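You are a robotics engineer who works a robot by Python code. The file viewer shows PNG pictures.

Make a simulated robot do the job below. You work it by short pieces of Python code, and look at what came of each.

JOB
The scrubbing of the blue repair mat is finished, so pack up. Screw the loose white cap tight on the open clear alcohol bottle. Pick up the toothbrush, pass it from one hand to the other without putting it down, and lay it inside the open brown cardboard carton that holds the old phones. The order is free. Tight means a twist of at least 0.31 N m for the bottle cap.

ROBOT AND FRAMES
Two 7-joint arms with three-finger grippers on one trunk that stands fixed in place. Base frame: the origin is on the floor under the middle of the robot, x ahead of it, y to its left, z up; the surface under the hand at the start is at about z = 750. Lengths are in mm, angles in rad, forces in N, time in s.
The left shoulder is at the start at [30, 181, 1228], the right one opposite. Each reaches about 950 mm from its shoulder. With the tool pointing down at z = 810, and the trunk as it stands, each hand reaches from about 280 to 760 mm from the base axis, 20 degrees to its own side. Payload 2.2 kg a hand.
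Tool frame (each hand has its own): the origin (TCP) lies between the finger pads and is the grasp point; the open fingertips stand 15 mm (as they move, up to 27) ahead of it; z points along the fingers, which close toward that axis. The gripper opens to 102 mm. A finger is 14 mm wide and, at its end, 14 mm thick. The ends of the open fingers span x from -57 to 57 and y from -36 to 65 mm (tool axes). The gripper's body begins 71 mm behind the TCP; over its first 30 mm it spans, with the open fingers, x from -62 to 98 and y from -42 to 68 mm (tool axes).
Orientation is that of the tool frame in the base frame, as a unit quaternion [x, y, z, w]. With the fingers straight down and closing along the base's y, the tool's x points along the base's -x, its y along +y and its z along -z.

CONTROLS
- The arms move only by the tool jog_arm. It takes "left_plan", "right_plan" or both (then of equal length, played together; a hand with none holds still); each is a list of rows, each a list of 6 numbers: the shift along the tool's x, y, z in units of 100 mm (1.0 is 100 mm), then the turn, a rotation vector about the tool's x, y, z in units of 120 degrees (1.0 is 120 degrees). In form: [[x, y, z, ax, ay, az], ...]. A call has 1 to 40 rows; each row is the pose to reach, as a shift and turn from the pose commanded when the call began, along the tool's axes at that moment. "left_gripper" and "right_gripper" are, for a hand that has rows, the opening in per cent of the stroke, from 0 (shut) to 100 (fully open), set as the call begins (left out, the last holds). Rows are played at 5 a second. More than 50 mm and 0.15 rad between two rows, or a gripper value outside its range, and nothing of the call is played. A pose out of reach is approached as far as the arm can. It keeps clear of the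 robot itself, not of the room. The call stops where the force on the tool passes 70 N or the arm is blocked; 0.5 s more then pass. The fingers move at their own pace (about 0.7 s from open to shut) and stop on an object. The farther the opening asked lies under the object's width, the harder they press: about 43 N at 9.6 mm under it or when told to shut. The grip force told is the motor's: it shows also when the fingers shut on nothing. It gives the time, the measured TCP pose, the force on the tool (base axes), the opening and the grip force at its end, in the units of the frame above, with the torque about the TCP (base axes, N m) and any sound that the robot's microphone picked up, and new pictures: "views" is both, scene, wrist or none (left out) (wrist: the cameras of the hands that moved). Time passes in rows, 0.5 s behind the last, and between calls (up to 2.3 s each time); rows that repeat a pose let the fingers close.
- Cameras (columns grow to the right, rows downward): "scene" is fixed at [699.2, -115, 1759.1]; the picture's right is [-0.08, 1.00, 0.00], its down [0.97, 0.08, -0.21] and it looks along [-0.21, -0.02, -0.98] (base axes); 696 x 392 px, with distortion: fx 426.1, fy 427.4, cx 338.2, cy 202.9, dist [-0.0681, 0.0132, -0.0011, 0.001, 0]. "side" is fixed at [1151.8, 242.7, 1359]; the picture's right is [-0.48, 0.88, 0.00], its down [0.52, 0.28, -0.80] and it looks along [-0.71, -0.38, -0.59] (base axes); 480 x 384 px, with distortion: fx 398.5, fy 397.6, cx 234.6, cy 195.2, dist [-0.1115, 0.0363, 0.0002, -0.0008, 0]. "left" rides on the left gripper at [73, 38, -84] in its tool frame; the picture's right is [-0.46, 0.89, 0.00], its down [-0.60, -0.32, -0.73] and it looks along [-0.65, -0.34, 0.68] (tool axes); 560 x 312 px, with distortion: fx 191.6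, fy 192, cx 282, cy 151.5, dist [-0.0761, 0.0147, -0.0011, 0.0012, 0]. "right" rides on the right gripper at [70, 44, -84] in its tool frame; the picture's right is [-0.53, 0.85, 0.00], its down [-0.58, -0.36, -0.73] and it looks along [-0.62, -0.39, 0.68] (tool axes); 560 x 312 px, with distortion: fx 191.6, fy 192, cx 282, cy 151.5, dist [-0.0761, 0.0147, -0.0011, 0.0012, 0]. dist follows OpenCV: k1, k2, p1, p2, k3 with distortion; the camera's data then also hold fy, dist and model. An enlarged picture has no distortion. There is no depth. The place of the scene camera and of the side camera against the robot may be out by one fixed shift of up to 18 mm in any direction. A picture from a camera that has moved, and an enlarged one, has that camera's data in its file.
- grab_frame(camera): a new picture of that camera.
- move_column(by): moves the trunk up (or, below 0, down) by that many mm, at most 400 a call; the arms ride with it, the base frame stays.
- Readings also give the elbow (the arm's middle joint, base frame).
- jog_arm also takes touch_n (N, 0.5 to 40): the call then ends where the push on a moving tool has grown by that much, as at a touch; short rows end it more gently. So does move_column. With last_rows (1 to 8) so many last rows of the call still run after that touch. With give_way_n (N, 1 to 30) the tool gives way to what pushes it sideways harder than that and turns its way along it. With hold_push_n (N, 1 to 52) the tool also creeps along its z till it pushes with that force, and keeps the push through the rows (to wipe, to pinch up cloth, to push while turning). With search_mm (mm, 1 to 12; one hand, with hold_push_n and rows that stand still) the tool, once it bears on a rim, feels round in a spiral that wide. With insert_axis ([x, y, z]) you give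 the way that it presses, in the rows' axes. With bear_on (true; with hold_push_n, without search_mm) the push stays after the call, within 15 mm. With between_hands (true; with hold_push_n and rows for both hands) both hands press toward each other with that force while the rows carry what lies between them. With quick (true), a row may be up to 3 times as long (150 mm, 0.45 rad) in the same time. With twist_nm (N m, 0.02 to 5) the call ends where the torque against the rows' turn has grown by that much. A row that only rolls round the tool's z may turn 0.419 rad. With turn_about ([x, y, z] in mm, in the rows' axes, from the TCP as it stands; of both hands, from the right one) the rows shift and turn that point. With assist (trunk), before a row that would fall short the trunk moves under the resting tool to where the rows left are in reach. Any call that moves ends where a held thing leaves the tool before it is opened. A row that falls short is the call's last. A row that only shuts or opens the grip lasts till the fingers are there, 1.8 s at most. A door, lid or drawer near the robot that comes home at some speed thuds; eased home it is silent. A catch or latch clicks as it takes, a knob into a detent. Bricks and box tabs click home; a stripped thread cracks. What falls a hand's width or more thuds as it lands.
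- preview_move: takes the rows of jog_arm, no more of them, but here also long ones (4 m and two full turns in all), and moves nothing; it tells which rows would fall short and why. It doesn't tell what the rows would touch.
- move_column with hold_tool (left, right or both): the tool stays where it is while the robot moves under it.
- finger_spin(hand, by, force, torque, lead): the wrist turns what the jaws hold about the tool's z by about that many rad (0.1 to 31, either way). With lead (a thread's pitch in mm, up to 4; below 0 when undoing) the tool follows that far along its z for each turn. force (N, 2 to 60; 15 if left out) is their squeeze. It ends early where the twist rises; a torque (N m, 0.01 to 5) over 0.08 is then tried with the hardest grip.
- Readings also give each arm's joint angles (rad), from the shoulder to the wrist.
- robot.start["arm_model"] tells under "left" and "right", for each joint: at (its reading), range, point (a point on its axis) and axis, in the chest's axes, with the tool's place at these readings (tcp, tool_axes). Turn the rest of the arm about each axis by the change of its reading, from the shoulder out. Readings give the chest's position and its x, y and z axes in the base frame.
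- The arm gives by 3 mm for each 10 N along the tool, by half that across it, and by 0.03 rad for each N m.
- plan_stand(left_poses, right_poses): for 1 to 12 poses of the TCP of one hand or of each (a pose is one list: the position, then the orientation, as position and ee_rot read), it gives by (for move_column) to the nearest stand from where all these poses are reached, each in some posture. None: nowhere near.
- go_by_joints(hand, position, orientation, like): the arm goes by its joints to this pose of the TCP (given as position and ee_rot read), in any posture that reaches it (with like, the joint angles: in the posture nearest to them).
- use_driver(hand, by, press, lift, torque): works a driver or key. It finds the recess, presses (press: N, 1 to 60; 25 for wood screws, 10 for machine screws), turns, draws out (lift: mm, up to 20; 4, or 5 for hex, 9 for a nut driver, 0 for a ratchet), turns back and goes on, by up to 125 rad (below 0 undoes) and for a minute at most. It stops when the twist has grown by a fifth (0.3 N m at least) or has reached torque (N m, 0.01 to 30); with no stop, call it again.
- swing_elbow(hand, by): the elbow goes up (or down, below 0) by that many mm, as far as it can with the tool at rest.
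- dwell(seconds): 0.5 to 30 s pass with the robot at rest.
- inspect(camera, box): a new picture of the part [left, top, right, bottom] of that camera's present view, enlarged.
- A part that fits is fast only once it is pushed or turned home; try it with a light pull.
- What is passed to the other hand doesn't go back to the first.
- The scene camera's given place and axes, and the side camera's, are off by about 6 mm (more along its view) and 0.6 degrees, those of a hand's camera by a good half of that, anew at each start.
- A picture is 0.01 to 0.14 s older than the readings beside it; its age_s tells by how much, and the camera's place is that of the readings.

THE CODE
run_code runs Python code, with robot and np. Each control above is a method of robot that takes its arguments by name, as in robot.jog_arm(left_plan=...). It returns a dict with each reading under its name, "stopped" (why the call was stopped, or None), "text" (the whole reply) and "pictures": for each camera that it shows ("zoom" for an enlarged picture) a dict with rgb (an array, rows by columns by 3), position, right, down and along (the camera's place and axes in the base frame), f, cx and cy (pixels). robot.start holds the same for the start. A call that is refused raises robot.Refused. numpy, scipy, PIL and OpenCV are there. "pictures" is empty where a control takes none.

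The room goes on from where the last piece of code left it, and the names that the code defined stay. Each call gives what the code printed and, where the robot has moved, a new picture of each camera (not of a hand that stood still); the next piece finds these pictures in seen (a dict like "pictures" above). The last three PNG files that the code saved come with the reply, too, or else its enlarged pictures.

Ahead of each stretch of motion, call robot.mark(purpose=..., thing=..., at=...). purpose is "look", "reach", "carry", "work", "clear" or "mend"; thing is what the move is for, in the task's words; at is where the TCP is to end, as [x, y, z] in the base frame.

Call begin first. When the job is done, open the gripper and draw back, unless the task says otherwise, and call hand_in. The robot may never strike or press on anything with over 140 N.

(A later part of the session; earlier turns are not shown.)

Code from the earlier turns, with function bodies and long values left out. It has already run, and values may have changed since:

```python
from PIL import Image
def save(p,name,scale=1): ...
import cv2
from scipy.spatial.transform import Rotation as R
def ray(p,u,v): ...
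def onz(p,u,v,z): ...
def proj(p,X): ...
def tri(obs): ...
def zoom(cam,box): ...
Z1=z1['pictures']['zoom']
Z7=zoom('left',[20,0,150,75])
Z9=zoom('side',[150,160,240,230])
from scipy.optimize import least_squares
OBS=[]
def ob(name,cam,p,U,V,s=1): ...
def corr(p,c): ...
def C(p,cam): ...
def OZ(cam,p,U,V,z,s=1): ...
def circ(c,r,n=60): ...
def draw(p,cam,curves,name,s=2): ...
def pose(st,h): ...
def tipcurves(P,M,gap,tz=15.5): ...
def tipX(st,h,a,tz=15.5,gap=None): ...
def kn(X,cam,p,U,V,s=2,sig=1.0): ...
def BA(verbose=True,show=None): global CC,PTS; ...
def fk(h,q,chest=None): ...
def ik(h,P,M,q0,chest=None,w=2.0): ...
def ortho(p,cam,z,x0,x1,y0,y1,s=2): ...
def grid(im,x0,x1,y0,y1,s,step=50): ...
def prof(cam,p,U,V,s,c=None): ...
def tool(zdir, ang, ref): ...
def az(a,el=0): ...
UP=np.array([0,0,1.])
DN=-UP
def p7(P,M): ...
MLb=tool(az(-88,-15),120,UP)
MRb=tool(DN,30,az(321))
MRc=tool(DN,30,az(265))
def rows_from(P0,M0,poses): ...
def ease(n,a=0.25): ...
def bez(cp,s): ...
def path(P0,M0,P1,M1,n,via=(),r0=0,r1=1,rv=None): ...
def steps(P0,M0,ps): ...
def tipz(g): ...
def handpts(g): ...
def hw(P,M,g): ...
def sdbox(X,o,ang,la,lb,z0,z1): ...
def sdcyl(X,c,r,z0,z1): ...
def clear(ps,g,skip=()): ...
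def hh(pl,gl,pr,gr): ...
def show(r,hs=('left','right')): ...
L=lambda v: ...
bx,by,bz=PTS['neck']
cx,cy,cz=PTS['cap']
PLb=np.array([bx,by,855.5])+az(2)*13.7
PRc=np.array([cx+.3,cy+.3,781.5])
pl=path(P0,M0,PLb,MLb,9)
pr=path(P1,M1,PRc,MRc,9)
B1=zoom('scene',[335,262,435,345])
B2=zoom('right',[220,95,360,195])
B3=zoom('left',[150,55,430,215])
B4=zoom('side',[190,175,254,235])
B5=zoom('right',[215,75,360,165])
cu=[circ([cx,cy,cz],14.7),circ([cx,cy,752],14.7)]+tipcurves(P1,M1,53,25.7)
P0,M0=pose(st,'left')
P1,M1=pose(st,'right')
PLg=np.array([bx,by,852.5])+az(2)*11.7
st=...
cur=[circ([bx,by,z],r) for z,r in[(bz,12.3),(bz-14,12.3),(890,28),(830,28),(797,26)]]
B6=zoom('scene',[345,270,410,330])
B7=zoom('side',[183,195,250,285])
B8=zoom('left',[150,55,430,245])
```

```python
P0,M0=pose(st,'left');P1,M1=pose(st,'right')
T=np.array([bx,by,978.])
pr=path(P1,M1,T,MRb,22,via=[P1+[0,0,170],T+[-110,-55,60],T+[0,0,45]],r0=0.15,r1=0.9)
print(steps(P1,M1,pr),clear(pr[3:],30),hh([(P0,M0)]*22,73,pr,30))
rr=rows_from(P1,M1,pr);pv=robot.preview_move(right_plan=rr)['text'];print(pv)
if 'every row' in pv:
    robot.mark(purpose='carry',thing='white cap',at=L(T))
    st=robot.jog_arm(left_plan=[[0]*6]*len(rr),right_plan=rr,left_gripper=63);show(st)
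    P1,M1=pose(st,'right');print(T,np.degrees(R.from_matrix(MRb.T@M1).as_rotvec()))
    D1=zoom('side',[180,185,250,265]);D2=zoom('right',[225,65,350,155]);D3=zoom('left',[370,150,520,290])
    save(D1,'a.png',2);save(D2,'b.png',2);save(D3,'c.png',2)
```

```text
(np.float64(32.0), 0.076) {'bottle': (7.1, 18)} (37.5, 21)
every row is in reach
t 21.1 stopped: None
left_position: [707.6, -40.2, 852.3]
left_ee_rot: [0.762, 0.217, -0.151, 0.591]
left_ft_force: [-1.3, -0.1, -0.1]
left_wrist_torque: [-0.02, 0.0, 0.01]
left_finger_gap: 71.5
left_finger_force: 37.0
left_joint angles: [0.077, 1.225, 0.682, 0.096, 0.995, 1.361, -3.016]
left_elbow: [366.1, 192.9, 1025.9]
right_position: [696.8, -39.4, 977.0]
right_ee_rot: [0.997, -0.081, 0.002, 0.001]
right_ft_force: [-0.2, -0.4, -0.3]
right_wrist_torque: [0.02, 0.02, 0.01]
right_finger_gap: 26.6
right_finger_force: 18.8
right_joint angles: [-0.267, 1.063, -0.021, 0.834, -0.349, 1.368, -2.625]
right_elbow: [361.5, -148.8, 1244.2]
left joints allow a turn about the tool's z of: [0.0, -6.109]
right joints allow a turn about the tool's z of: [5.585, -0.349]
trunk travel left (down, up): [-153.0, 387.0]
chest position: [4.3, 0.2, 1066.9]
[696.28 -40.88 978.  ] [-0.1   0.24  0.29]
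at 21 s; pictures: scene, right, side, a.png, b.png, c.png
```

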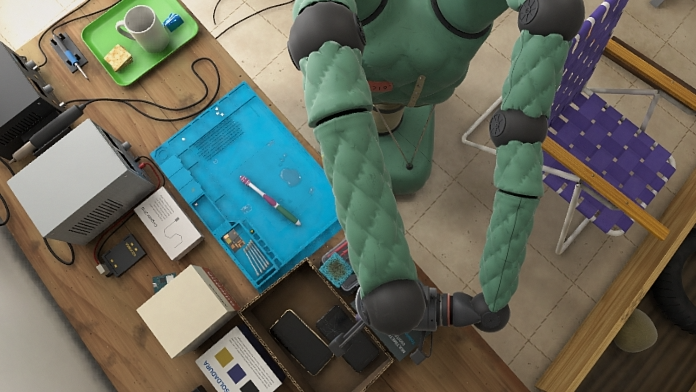

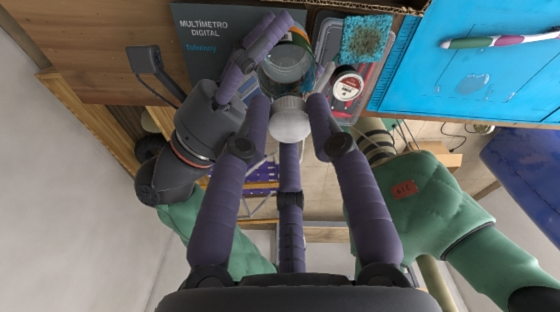

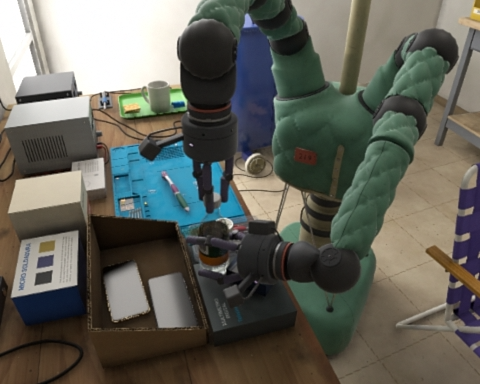

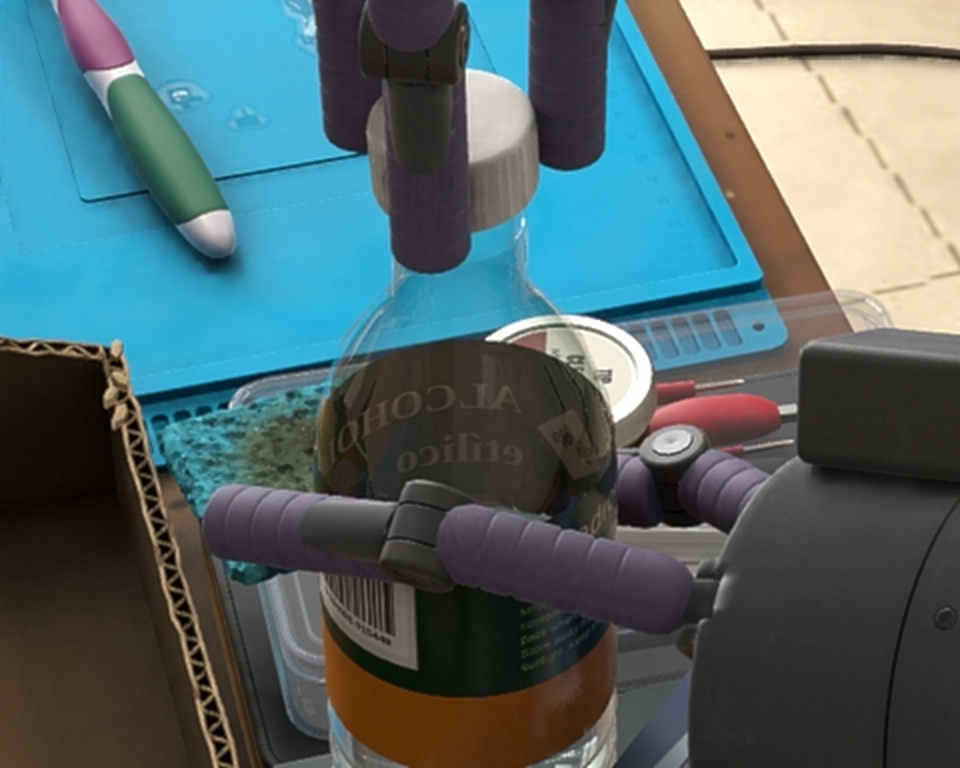

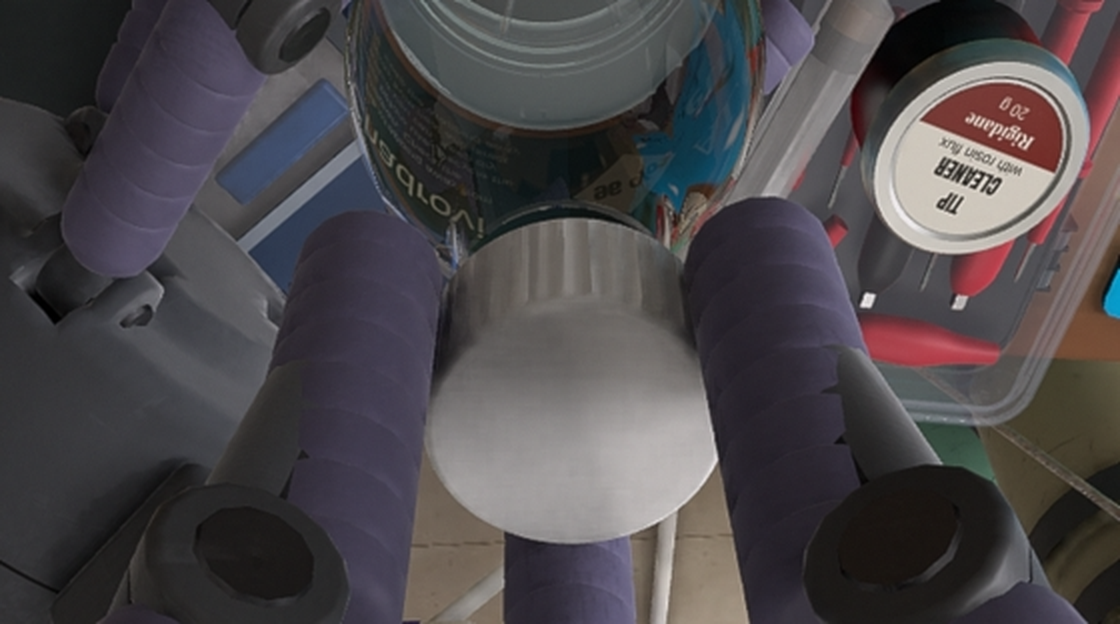

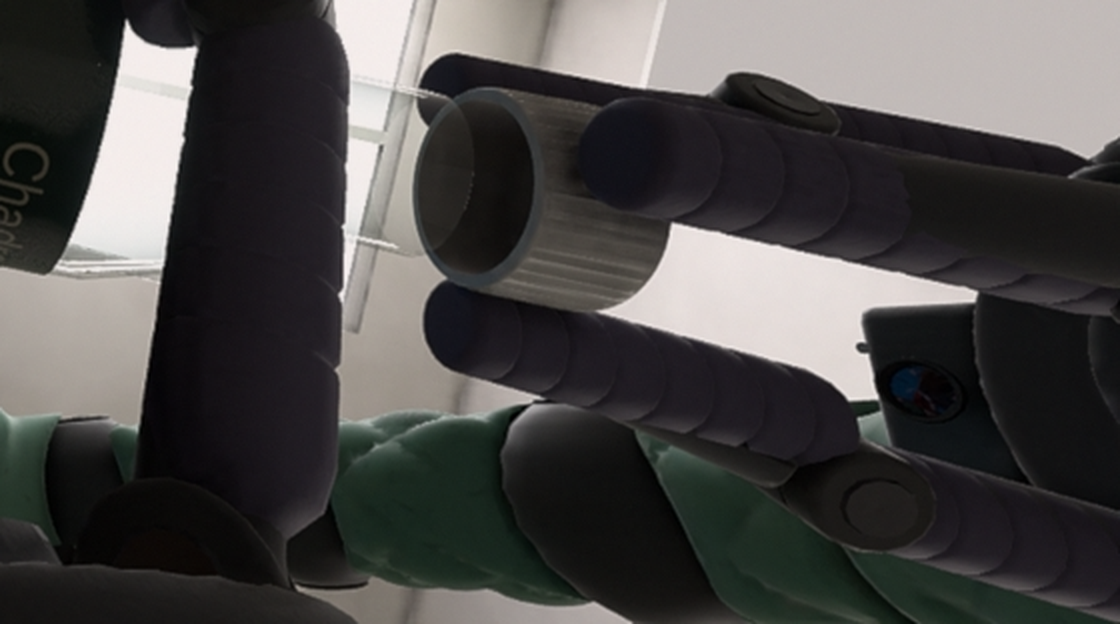

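```python
def fitcirc(obs,x0,fixr=None):
    def f(x):
        r=[]
        for cam,p,pts in obs:
            q=C(p,cam); uv=proj(q,circ(x[:3],fixr or x[3],720)); d=np.linalg.norm(x[:3]-q['position'])/q['f']
            for U,V in pts:
                w=np.array([(U+.5)/2-.5,(V+.5)/2-.5]); e=np.linalg.norm(uv-w,axis=1); i=min(np.argmin(e),718); t=uv[i+1]-uv[i]; t/=np.linalg.norm(t)
                r.append(d*(t[0]*(w-uv[i])[1]-t[1]*(w-uv[i])[0]))
        return np.r_[r,0.02*(x-x0)]
    s=least_squares(f,np.array(x0,float),diff_step=1e-4);return s.x,np.round(s.fun[:-4],1)
print('cap rim',*fitcirc([('left',D3,[(413,190),(490,88),(545,180),(470,288),(440,118),(525,245),(430,260)]),('right',D2,[(570,218),(500,233),(640,232),(465,262),(672,258)]),('side',D1,[(475,231),(510,219),(535,192),(375,195)])],[bx,by,947,14.7]))
print('neck rim',*fitcirc([('left',D3,[(473,160),(462,115),(462,215),(440,247),(420,254),(440,97)]),('right',D2,[(565,199),(510,211),(615,209)]),('side',D1,[(527,222),(392,222)])],[bx,by,bz,12.3]))
cur=[circ([bx,by,z],r) for z,r in[(bz,12.2),(bz-14,12.2),(890,28),(830,28)]]+[circ(P1-[0,0,30],14.7),circ(P1-[0,0,15],14.7)]
draw(D1,'side',cur,'a.png');draw(D2,'right',cur,'b.png');draw(D3,'left',cur,'c.png')
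```

```text
cap rim [695.95 -39.71 947.58  14.04] [ 0.1 -0.   0.5 -1.2  0.5  0.5 -0.3  0.1  0.6 -0.3  0.5 -0.8 -0.5 -0.7 -0.8  1.1]
neck rim [696.24 -39.2  939.94  11.82] [ 0.2  0.3 -0.  -0.5 -0.1  0.6  0.1  0.4 -0.2 -0.6  0.8]
at 21 s; pictures: a.png, b.png, c.png
```

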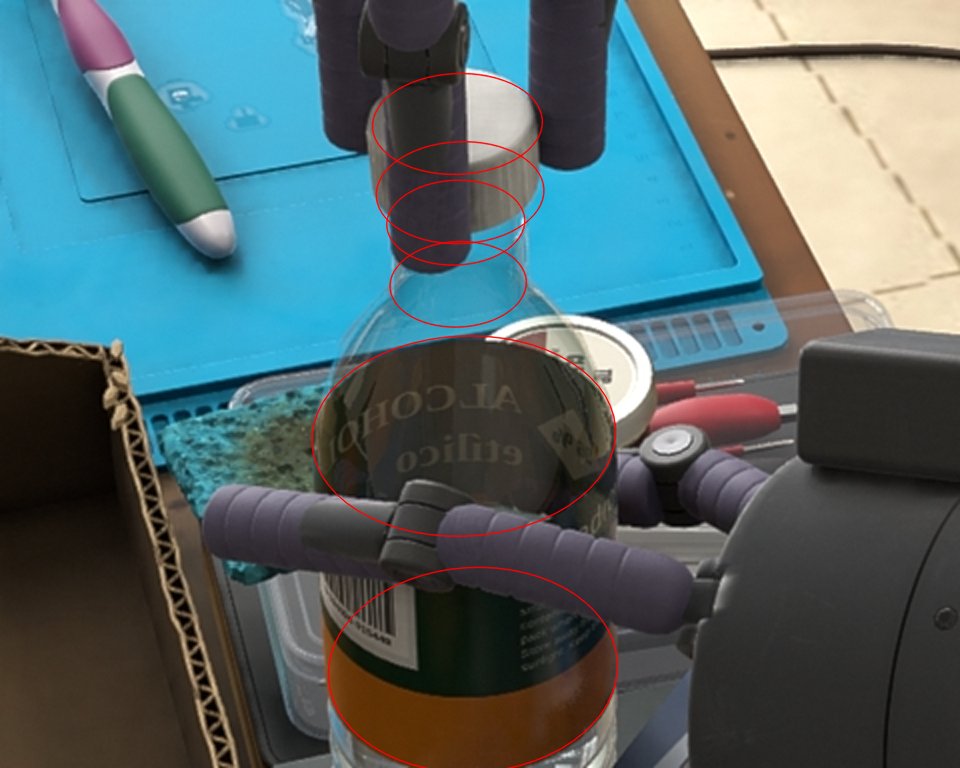

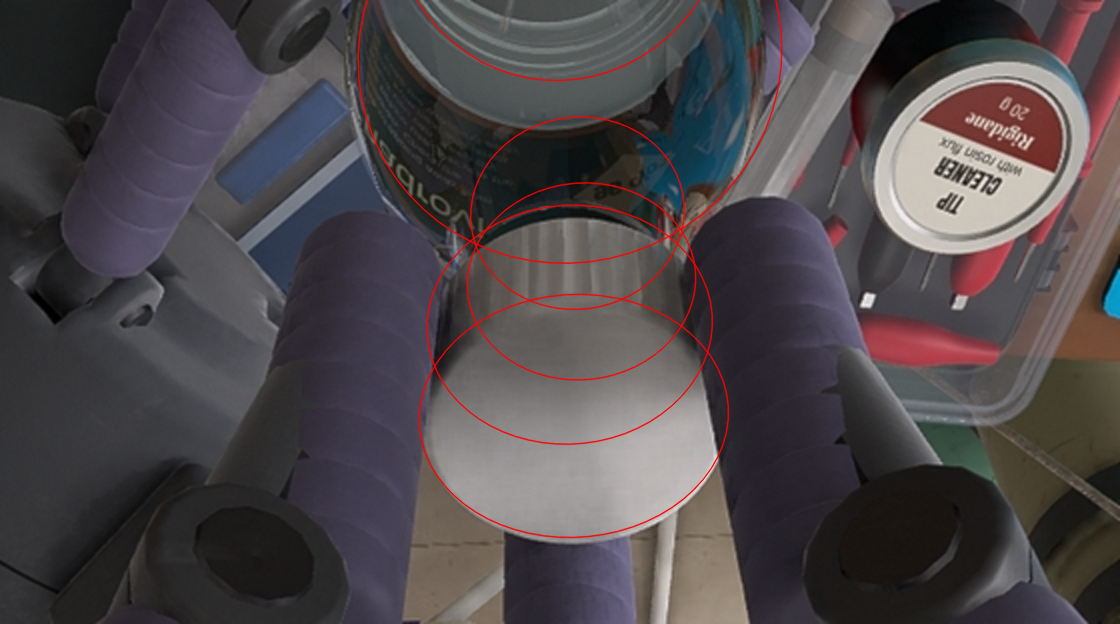

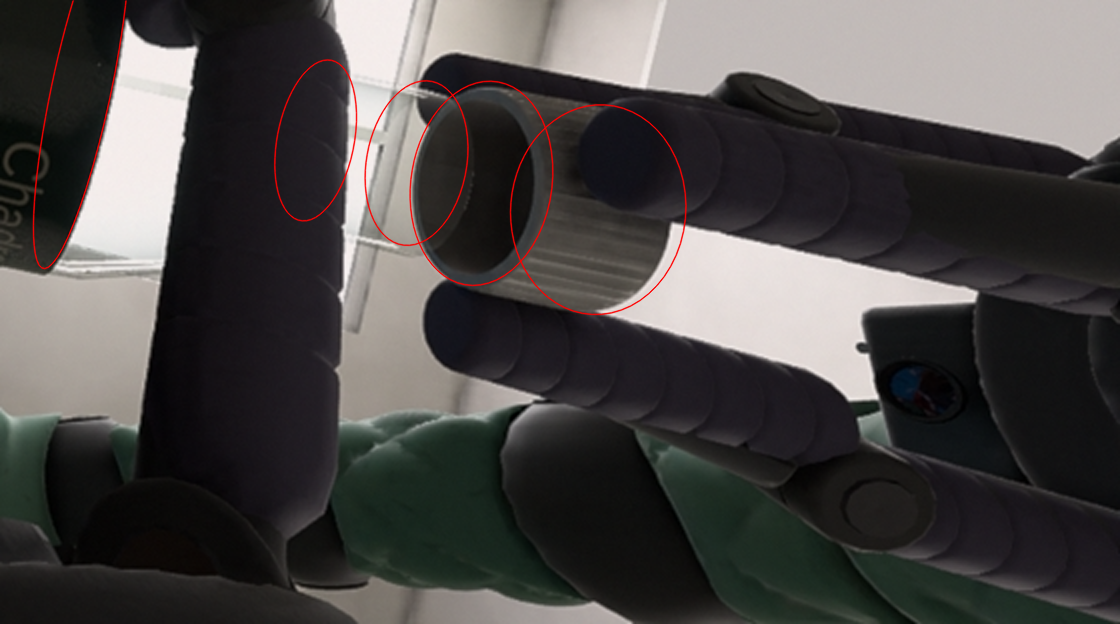

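```python
P1,M1=pose(st,'right')
T=P1+[0.1,0.6,-20]
robot.mark(purpose='carry',thing='white cap',at=L(T))
st=robot.jog_arm(right_plan=rows_from(P1,M1,[(P1+[0.1,0.6,-z],M1) for z in np.arange(2,21,2)]),touch_n=4);show(st)
D1=zoom('side',[180,185,250,265]);D3=zoom('left',[370,150,520,290])
save(D1,'a.png',1.5);save(D3,'c.png',2)
```

```text
t 24.0 stopped: stopped in row 10 (right hand): the force on the tool changed by as much as was asked; the commanded pose now lies on the row's line, as far along as the tool got
left_position: [707.3, -40.3, 852.2]
left_ee_rot: [0.764, 0.217, -0.151, 0.589]
left_ft_force: [-1.0, -0.7, -0.3]
left_wrist_torque: [0.02, -0.01, -0.02]
left_finger_gap: 71.5
left_finger_force: 37.0
left_joint angles: [0.075, 1.222, 0.686, 0.098, 0.991, 1.36, -3.014]
left_elbow: [368.4, 196.1, 1029.2]
right_position: [698.2, -41.6, 959.3]
right_ee_rot: [0.997, -0.081, 0.003, 0.003]
right_ft_force: [1.7, 0.0, 0.3]
right_wrist_torque: [-0.1, -0.09, 0.04]
right_finger_gap: 26.0
right_finger_force: 17.3
right_joint angles: [-0.26, 1.059, 0.0, 0.857, -0.358, 1.326, -2.616]
right_elbow: [362.8, -148.5, 1241.1]
right joints allow a turn about the tool's z of: [5.585, -0.349]
trunk travel left (down, up): [-153.0, 387.0]
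chest position: [4.3, 0.2, 1066.9]
stopped in row 10 (right hand): the force on the tool changed by as much as was asked; the commanded pose now lies on the row's line, as far along as the tool got
at 24 s; pictures: scene, right, side, a.png, c.png
```

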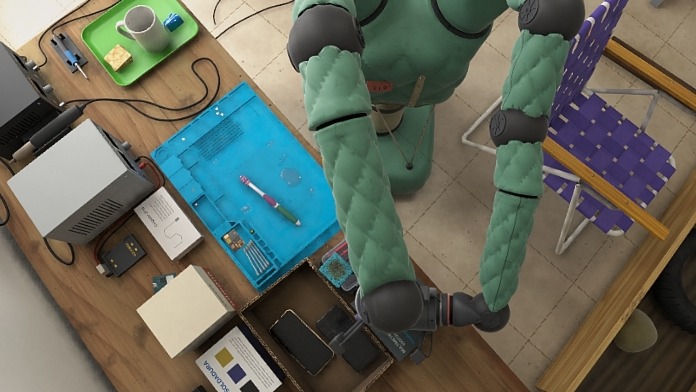

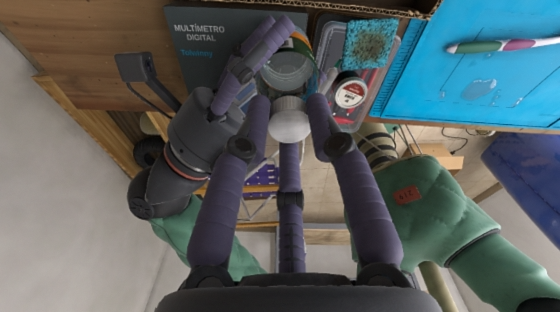

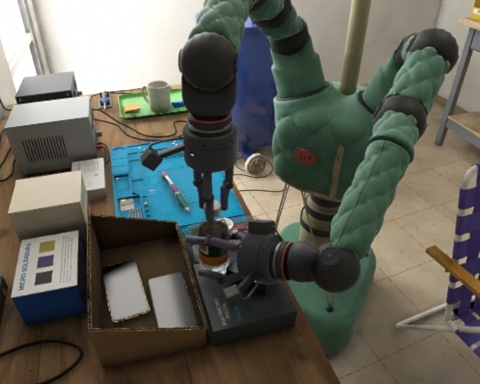

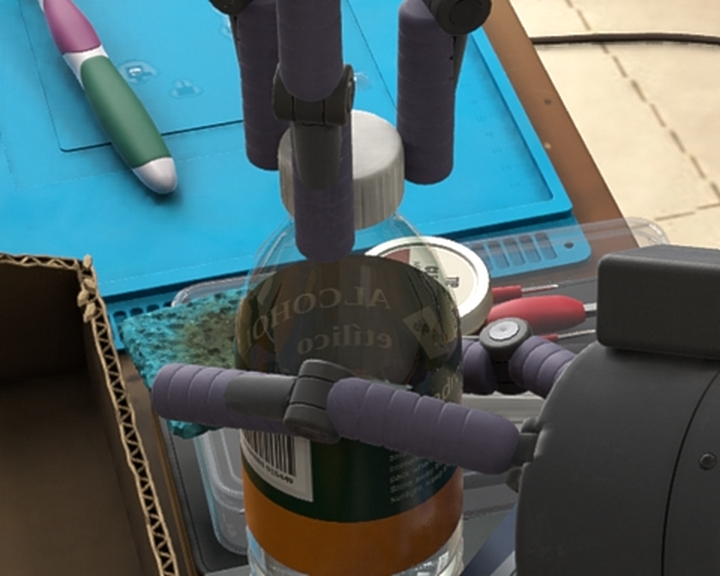

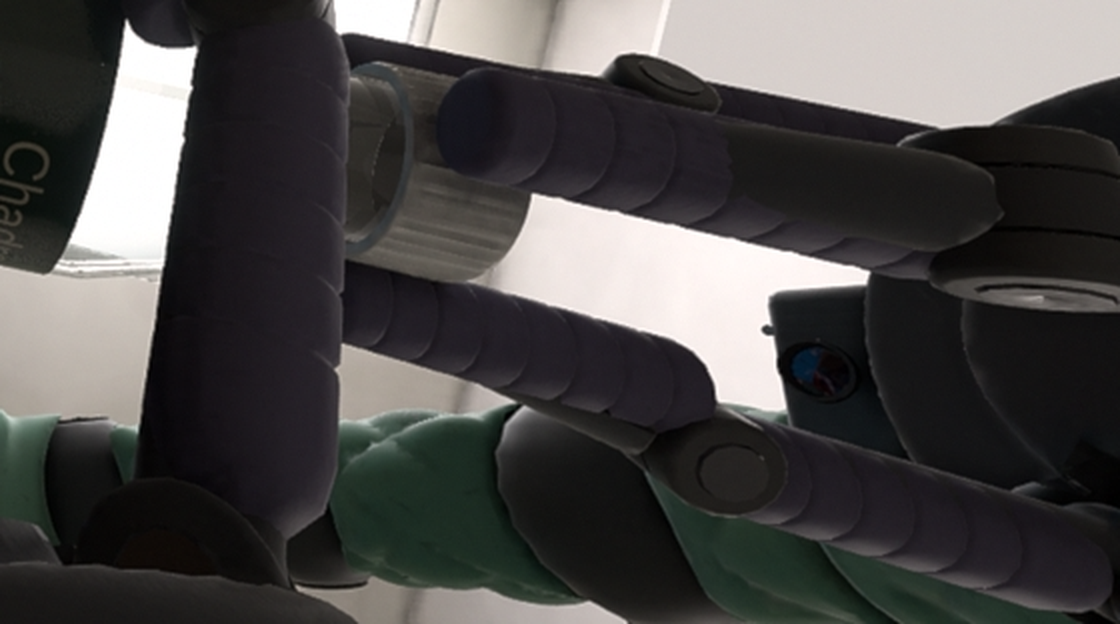

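```python
P1,M1=pose(st,'right')
U=np.radians(120)
rows=[[0,0,0,0,0,float(a/U)] for a in np.r_[0.1,np.arange(0.3,5.45,0.2)]]
print(robot.preview_move(right_plan=rows)['text'])
robot.mark(purpose='work',thing='white cap',at=L(P1-[0,0,3]))
st=robot.jog_arm(right_plan=rows,hold_push_n=5,twist_nm=0.2);show(st)
D1=zoom('side',[180,185,250,265]);D3=zoom('left',[370,150,520,290])
save(D1,'a.png',1.5);save(D3,'c.png',2)
```

```text
every row is in reach
t 29.4 stopped: stopped in row 25 (right hand): the torque grew by the amount asked; the commanded pose is now the measured one
left_position: [707.1, -40.4, 852.1]
left_ee_rot: [0.761, 0.221, -0.151, 0.592]
left_ft_force: [-2.1, 0.8, 1.0]
left_wrist_torque: [-0.08, -0.08, 0.36]
left_finger_gap: 71.5
left_finger_force: 37.4
left_joint angles: [0.077, 1.215, 0.695, 0.098, 0.997, 1.354, -3.014]
left_elbow: [365.7, 194.0, 1030.9]
right_position: [696.7, -40.9, 957.5]
right_ee_rot: [0.683, 0.731, 0.0, -0.001]
right_ft_force: [2.1, -0.9, -0.4]
right_wrist_torque: [0.04, -0.03, -0.4]
right_finger_gap: 26.0
right_finger_force: 16.6
right_joint angles: [-0.257, 1.005, 0.147, 0.745, -0.347, 1.346, 1.854]
right_elbow: [360.9, -148.5, 1231.3]
right joints allow a turn about the tool's z of: [1.222, -4.712]
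trunk travel left (down, up): [-153.0, 387.0]
chest position: [4.0, 0.2, 1066.9]
stopped in row 25 (right hand): the torque grew by the amount asked; the commanded pose is now the measured one
at 29 s; pictures: scene, right, side, a.png, c.png
```

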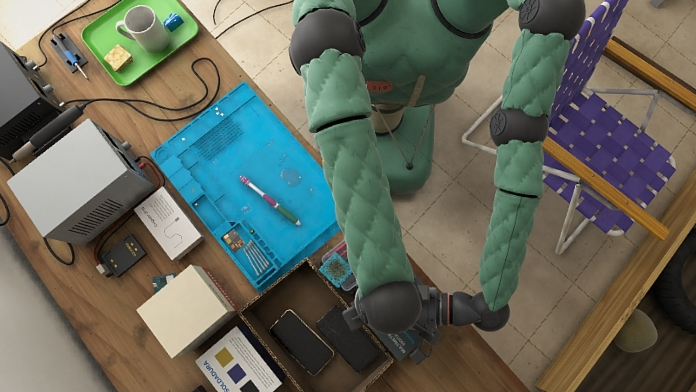

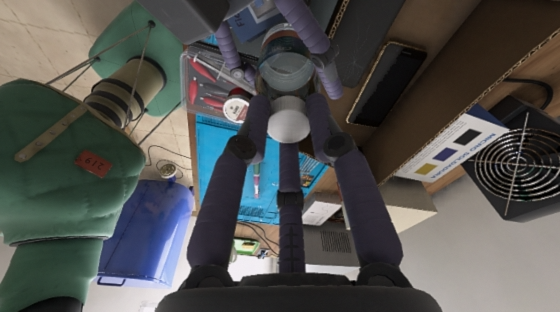

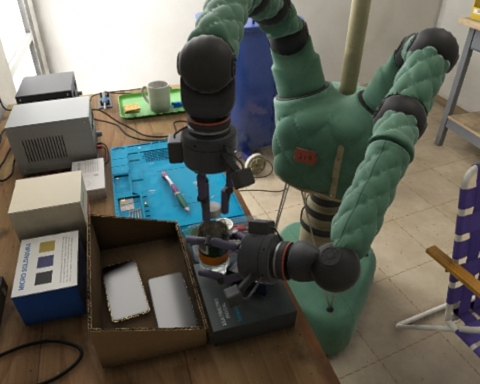

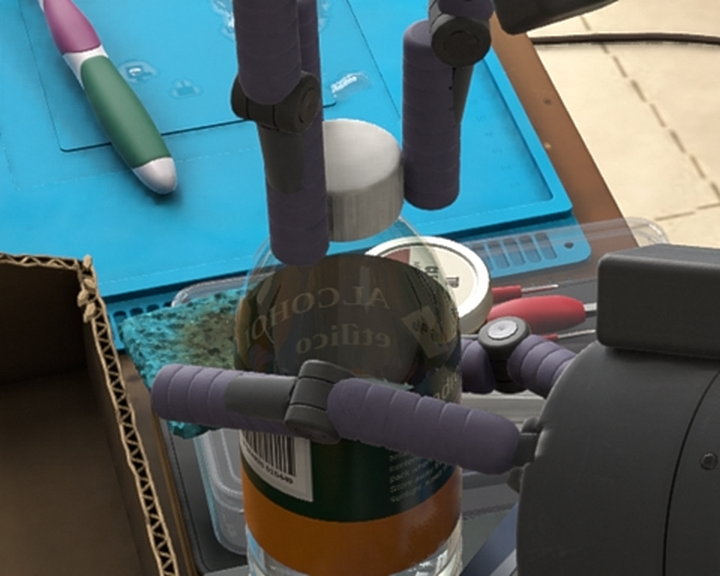

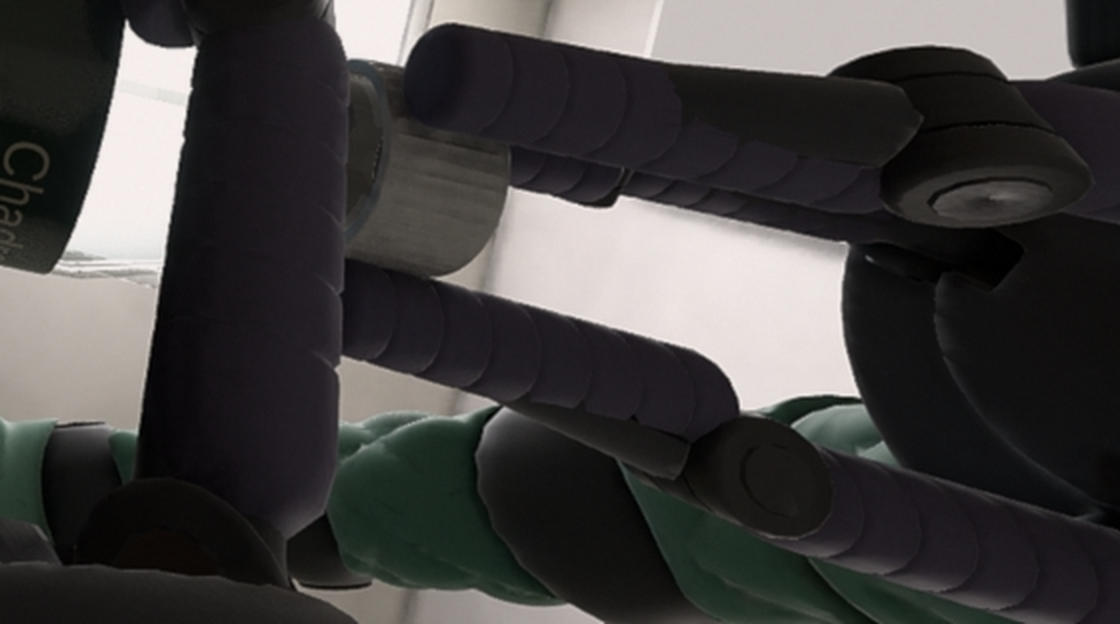

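```python
E0=zoom('right',[255,85,325,150]);save(E0,'a.png',1.5)
P1,M1=pose(st,'right')
robot.mark(purpose='work',thing='white cap',at=L(P1))
st=robot.jog_arm(right_plan=[[0,0,0,0,0,float(a/U)] for a in np.arange(0.012,0.1,0.012)],twist_nm=0.9);show(st)
E1=zoom('right',[255,85,325,150]);save(E1,'b.png',1.5)
```

```text
t 31.6 stopped: None
left_position: [707.1, -41.1, 851.7]
left_ee_rot: [0.763, 0.212, -0.159, 0.589]
left_ft_force: [1.4, 0.2, -0.5]
left_wrist_torque: [-0.05, 0.0, -0.39]
left_finger_gap: 71.5
left_finger_force: 37.1
left_joint angles: [0.075, 1.248, 0.649, 0.098, 0.986, 1.382, -3.005]
left_elbow: [371.9, 193.8, 1022.4]
right_position: [695.6, -40.4, 958.5]
right_ee_rot: [0.703, 0.711, -0.001, -0.001]
right_ft_force: [-1.0, -0.5, 3.0]
right_wrist_torque: [0.02, 0.09, 0.34]
right_finger_gap: 26.0
right_finger_force: 16.4
right_joint angles: [-0.257, 1.0, 0.152, 0.749, -0.347, 1.344, 1.913]
right_elbow: [365.4, -147.0, 1233.3]
right joints allow a turn about the tool's z of: [1.047, -4.887]
trunk travel left (down, up): [-153.0, 387.0]
chest position: [4.1, 0.2, 1066.9]
at 32 s; pictures: scene, right, side, a.png, b.png
```

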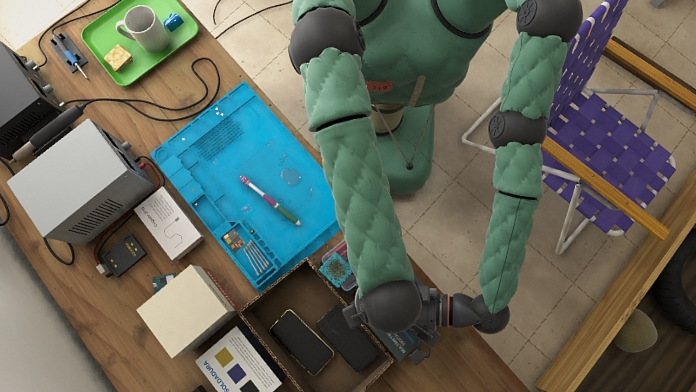

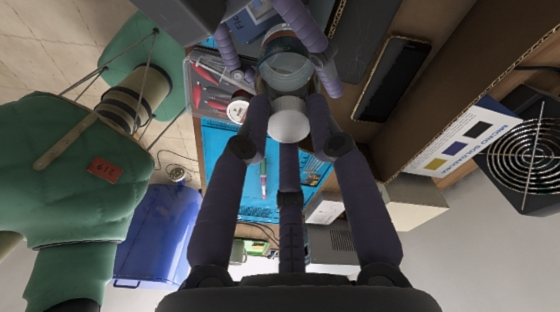

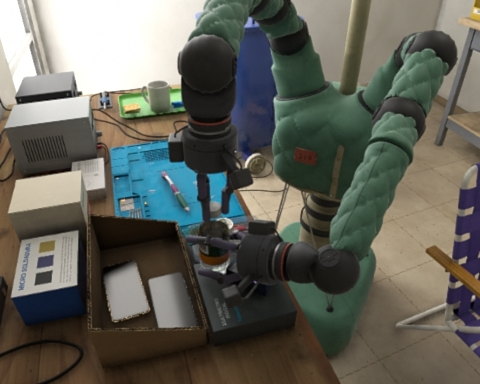

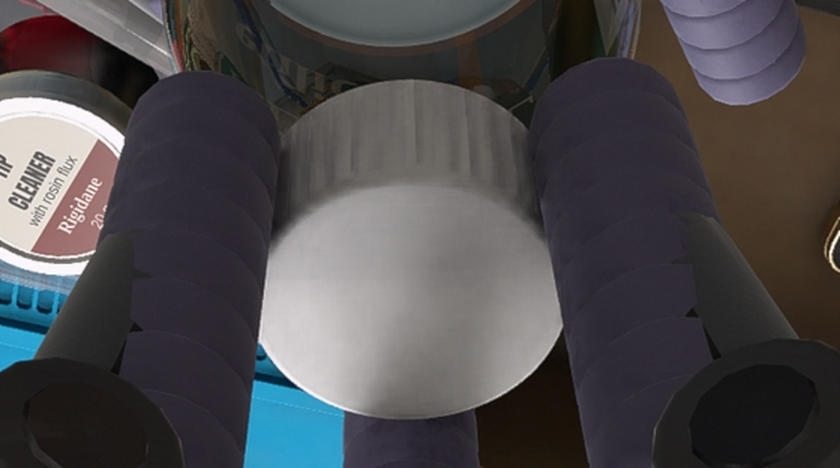

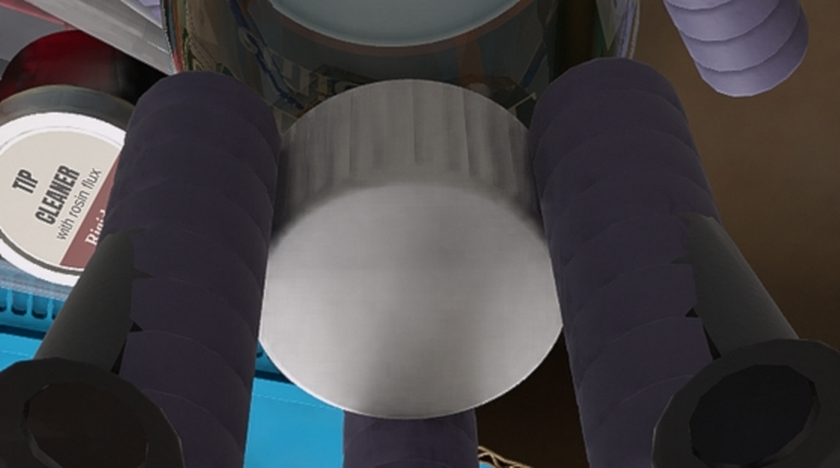

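```python
robot.mark(purpose='work',thing='white cap',at=L(P1))
st=robot.jog_arm(right_plan=[[0,0,0,0,0,float(a/U)] for a in np.arange(0.008,0.06,0.008)],twist_nm=0.09);show(st)
E2=zoom('right',[255,85,325,150]);save(E2,'b.png',1.5)
```

```text
t 34.1 stopped: None
left_position: [707.1, -41.0, 851.8]
left_ee_rot: [0.763, 0.212, -0.16, 0.59]
left_ft_force: [0.7, 0.9, 0.0]
left_wrist_torque: [-0.1, 0.05, -0.38]
left_finger_gap: 71.5
left_finger_force: 37.1
left_joint angles: [0.077, 1.251, 0.646, 0.099, 0.986, 1.384, -3.004]
left_elbow: [371.9, 193.8, 1022.4]
right_position: [695.9, -40.3, 958.5]
right_ee_rot: [0.723, 0.691, -0.001, -0.001]
right_ft_force: [-1.1, -1.4, 2.5]
right_wrist_torque: [0.03, 0.08, 0.32]
right_finger_gap: 26.0
right_finger_force: 16.9
right_joint angles: [-0.257, 1.005, 0.15, 0.742, -0.346, 1.351, 1.967]
right_elbow: [362.7, -145.1, 1230.7]
right joints allow a turn about the tool's z of: [1.047, -4.887]
trunk travel left (down, up): [-153.0, 387.0]
chest position: [4.2, 0.2, 1066.9]
at 34 s; pictures: scene, right, side, b.png
```

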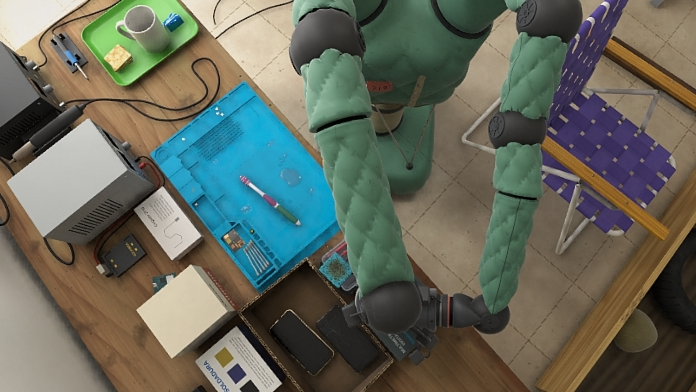

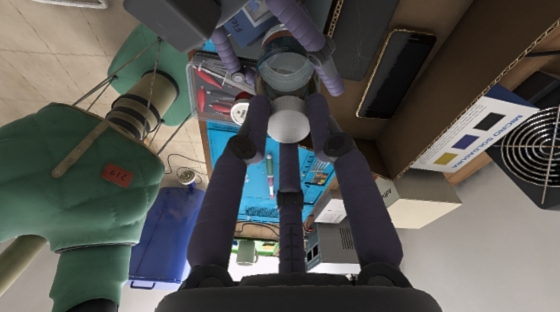

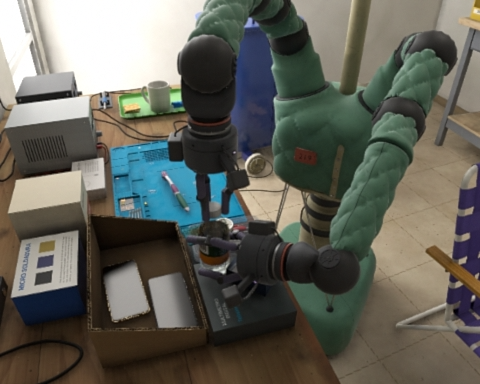

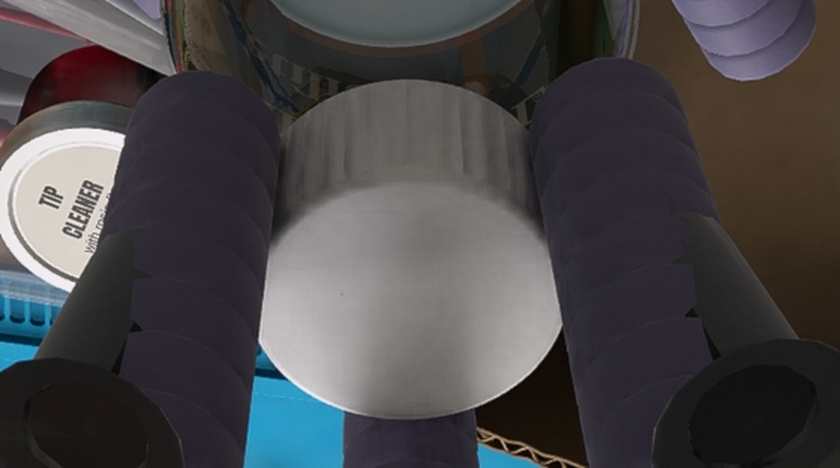

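```python
robot.mark(purpose='work',thing='white cap',at=L(P1))
st=robot.jog_arm(right_plan=[[0,0,0,0,0,float(a/U)] for a in np.r_[0,np.arange(0.01,0.16,0.01)]],right_gripper=20.8,twist_nm=0.1);show(st)
E3=zoom('right',[255,85,325,150]);save(E3,'b.png',1.5)
D3=zoom('left',[370,150,520,290]);save(D3,'c.png',2)
```

```text
t 37.8 stopped: stopped in row 10 (right hand): the torque grew by the amount asked; the commanded pose is now the measured one
left_position: [706.4, -40.9, 851.0]
left_ee_rot: [0.765, 0.208, -0.162, 0.588]
left_ft_force: [0.5, 1.3, 0.1]
left_wrist_torque: [-0.03, -0.01, -0.25]
left_finger_gap: 71.5
left_finger_force: 36.9
left_joint angles: [0.077, 1.262, 0.632, 0.098, 0.983, 1.396, -3.004]
left_elbow: [373.8, 192.2, 1020.4]
right_position: [695.3, -40.0, 958.5]
right_ee_rot: [0.751, 0.66, -0.002, -0.001]
right_ft_force: [-0.4, 0.5, -0.7]
right_wrist_torque: [-0.02, -0.01, 0.25]
right_finger_gap: 25.6
right_finger_force: 24.4
right_joint angles: [-0.257, 0.998, 0.157, 0.744, -0.346, 1.346, 2.053]
right_elbow: [363.6, -147.1, 1233.2]
right joints allow a turn about the tool's z of: [0.873, -5.061]
trunk travel left (down, up): [-153.0, 387.0]
chest position: [4.3, 0.2, 1066.9]
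stopped in row 10 (right hand): the torque grew by the amount asked; the commanded pose is now the measured one
at 38 s; pictures: scene, right, side, b.png, c.png
```

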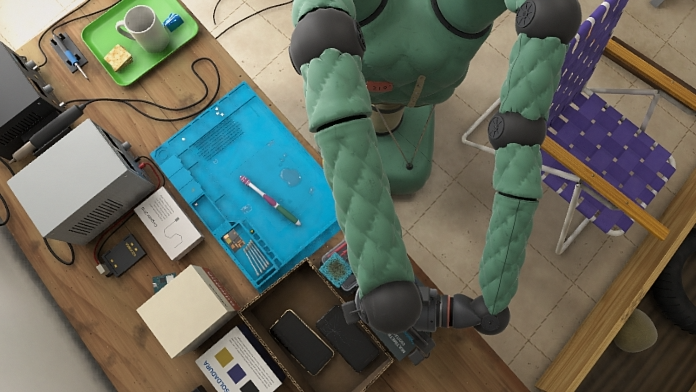

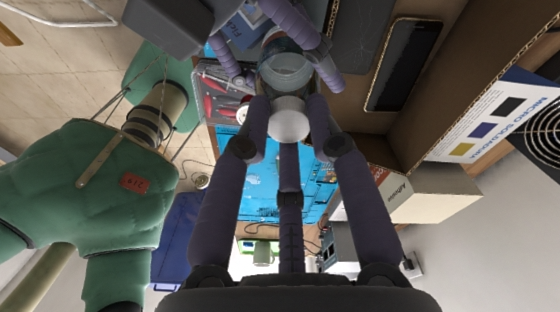

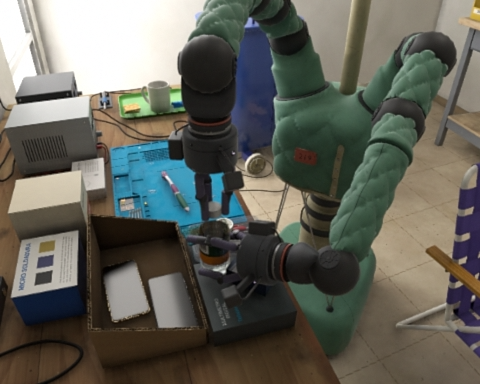

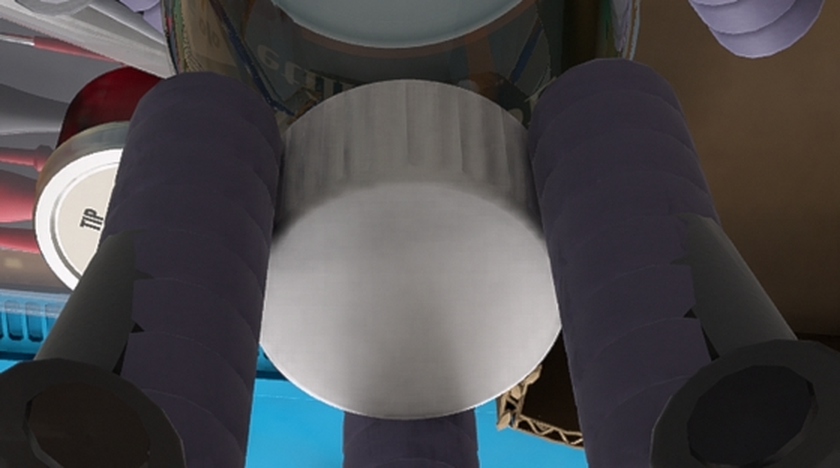

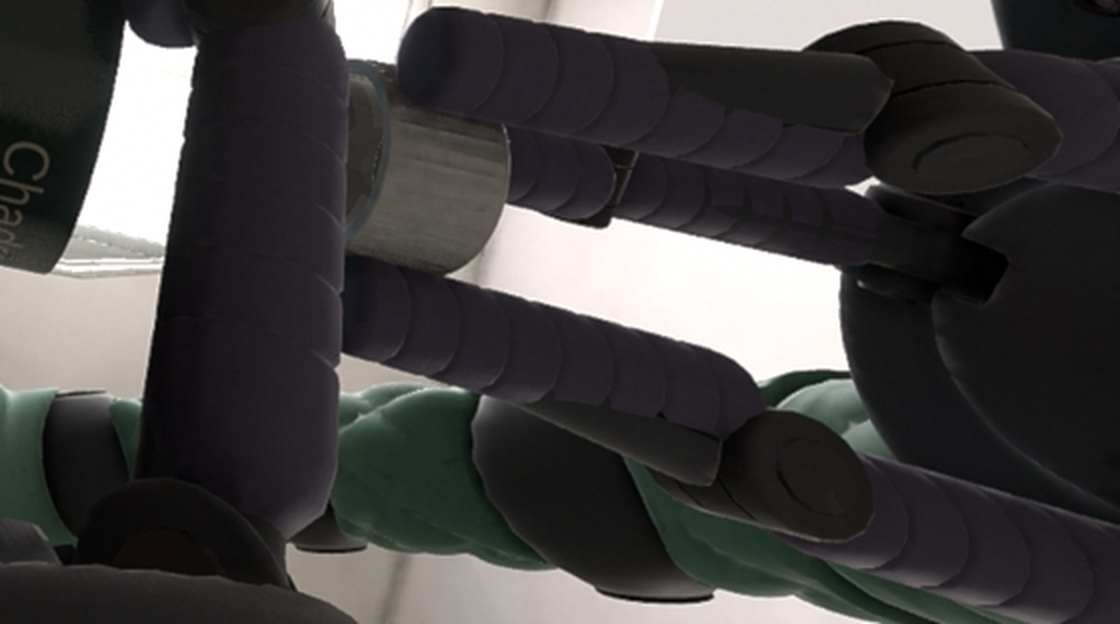

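```python
tail=PTS['tail'].copy();head=PTS['head'].copy();tb=head-tail;tb[2]=0;print(np.linalg.norm(tb));tb/=np.linalg.norm(tb);nb=np.cross(UP,tb);azb=np.degrees(np.arctan2(tb[1],tb[0]));print(tail,head,azb)
def strip(p,cam,z=762,k=6):
    q=C(p,cam);c=np.r_[tail[:2],z];v=q['position']-(c+tb*90);v-=tb*(v@tb);v/=np.linalg.norm(v);w=np.cross(v,tb)
    S,W=np.meshgrid(np.arange(-10,200,1/k),np.arange(-20,20,1/k))
    uv=proj(q,c+S.ravel()[:,None]*tb+W.ravel()[:,None]*w).reshape(S.shape+(2,)).astype(np.float32)
    im=cv2.remap(np.asarray(p['rgb']).astype(np.uint8),uv[...,0],uv[...,1],cv2.INTER_CUBIC)
    for s_ in range(0,200,10): cv2.line(im,((s_+10)*k,0),((s_+10)*k,12),(255,255,0));cv2.putText(im,str(s_),((s_+10)*k-8,25),0,.4,(255,255,0))
    for w_ in(-8,0,8): im[(w_+20)*k,::4]=(255,255,0)
    print(cam,'view',v@nb,v[2]);return im
E4=zoom('right',[240,150,320,200])
Image.fromarray(np.vstack([strip(Z1,'scene'),strip(Z9,'side'),strip(Z7,'left')])).save('a.png')
P0,M0=pose(st,'left');P1,M1=pose(st,'right');CH=st['chest position']
print('right cam az',np.degrees(np.arctan2(*(M1@az(30))[[1,0]])))
def grip(pt,zdir,single,sdir,w,depth):
    # TCP pose for a rod through pt, single finger (tool angle) on side sdir
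    M=tool(zdir,single,sdir); rho=(w+14)/1.5; off=rho-7-w/2
    return pt-M@(az(single)*off+[0,0,depth]),M
def chain(h,q,ps):
    for P,M in ps: q,e=ik(h,P,M,q,CH)
    return q,e
sB,sA=102,38
for single,sg in[(s_,g_) for s_ in(90,210,330) for g_ in(1,-1)]:
    Pp,Mp=grip(np.r_[tail[:2],762]+tb*sB,DN,single,nb*sg,13,20)
    print('R pick',single,sg,'cam az',np.degrees(np.arctan2(*(Mp@az(30))[[1,0]])).round(),'turn',np.degrees(R.from_matrix(M1.T@Mp).as_rotvec()[2]).round())
```

```text
187.24742231384766
[ 538.17 -210.55  757.84] [ 430.62 -363.83  763.95] -125.05812672930091
scene view 0.0672220523192064 0.9977380396085908
side view 0.3712229139917289 0.9285437782503794
left view -0.3590439772010827 0.9333206428851923
right cam az 52.62011472162189
R pick 90 1 cam az 25.0 turn 28.0
R pick 90 -1 cam az -155.0 turn -152.0
R pick 210 1 cam az 145.0 turn -92.0
R pick 210 -1 cam az -35.0 turn 88.0
R pick 330 1 cam az -95.0 turn 148.0
R pick 330 -1 cam az 85.0 turn -32.0
at 38 s; pictures: a.png
```

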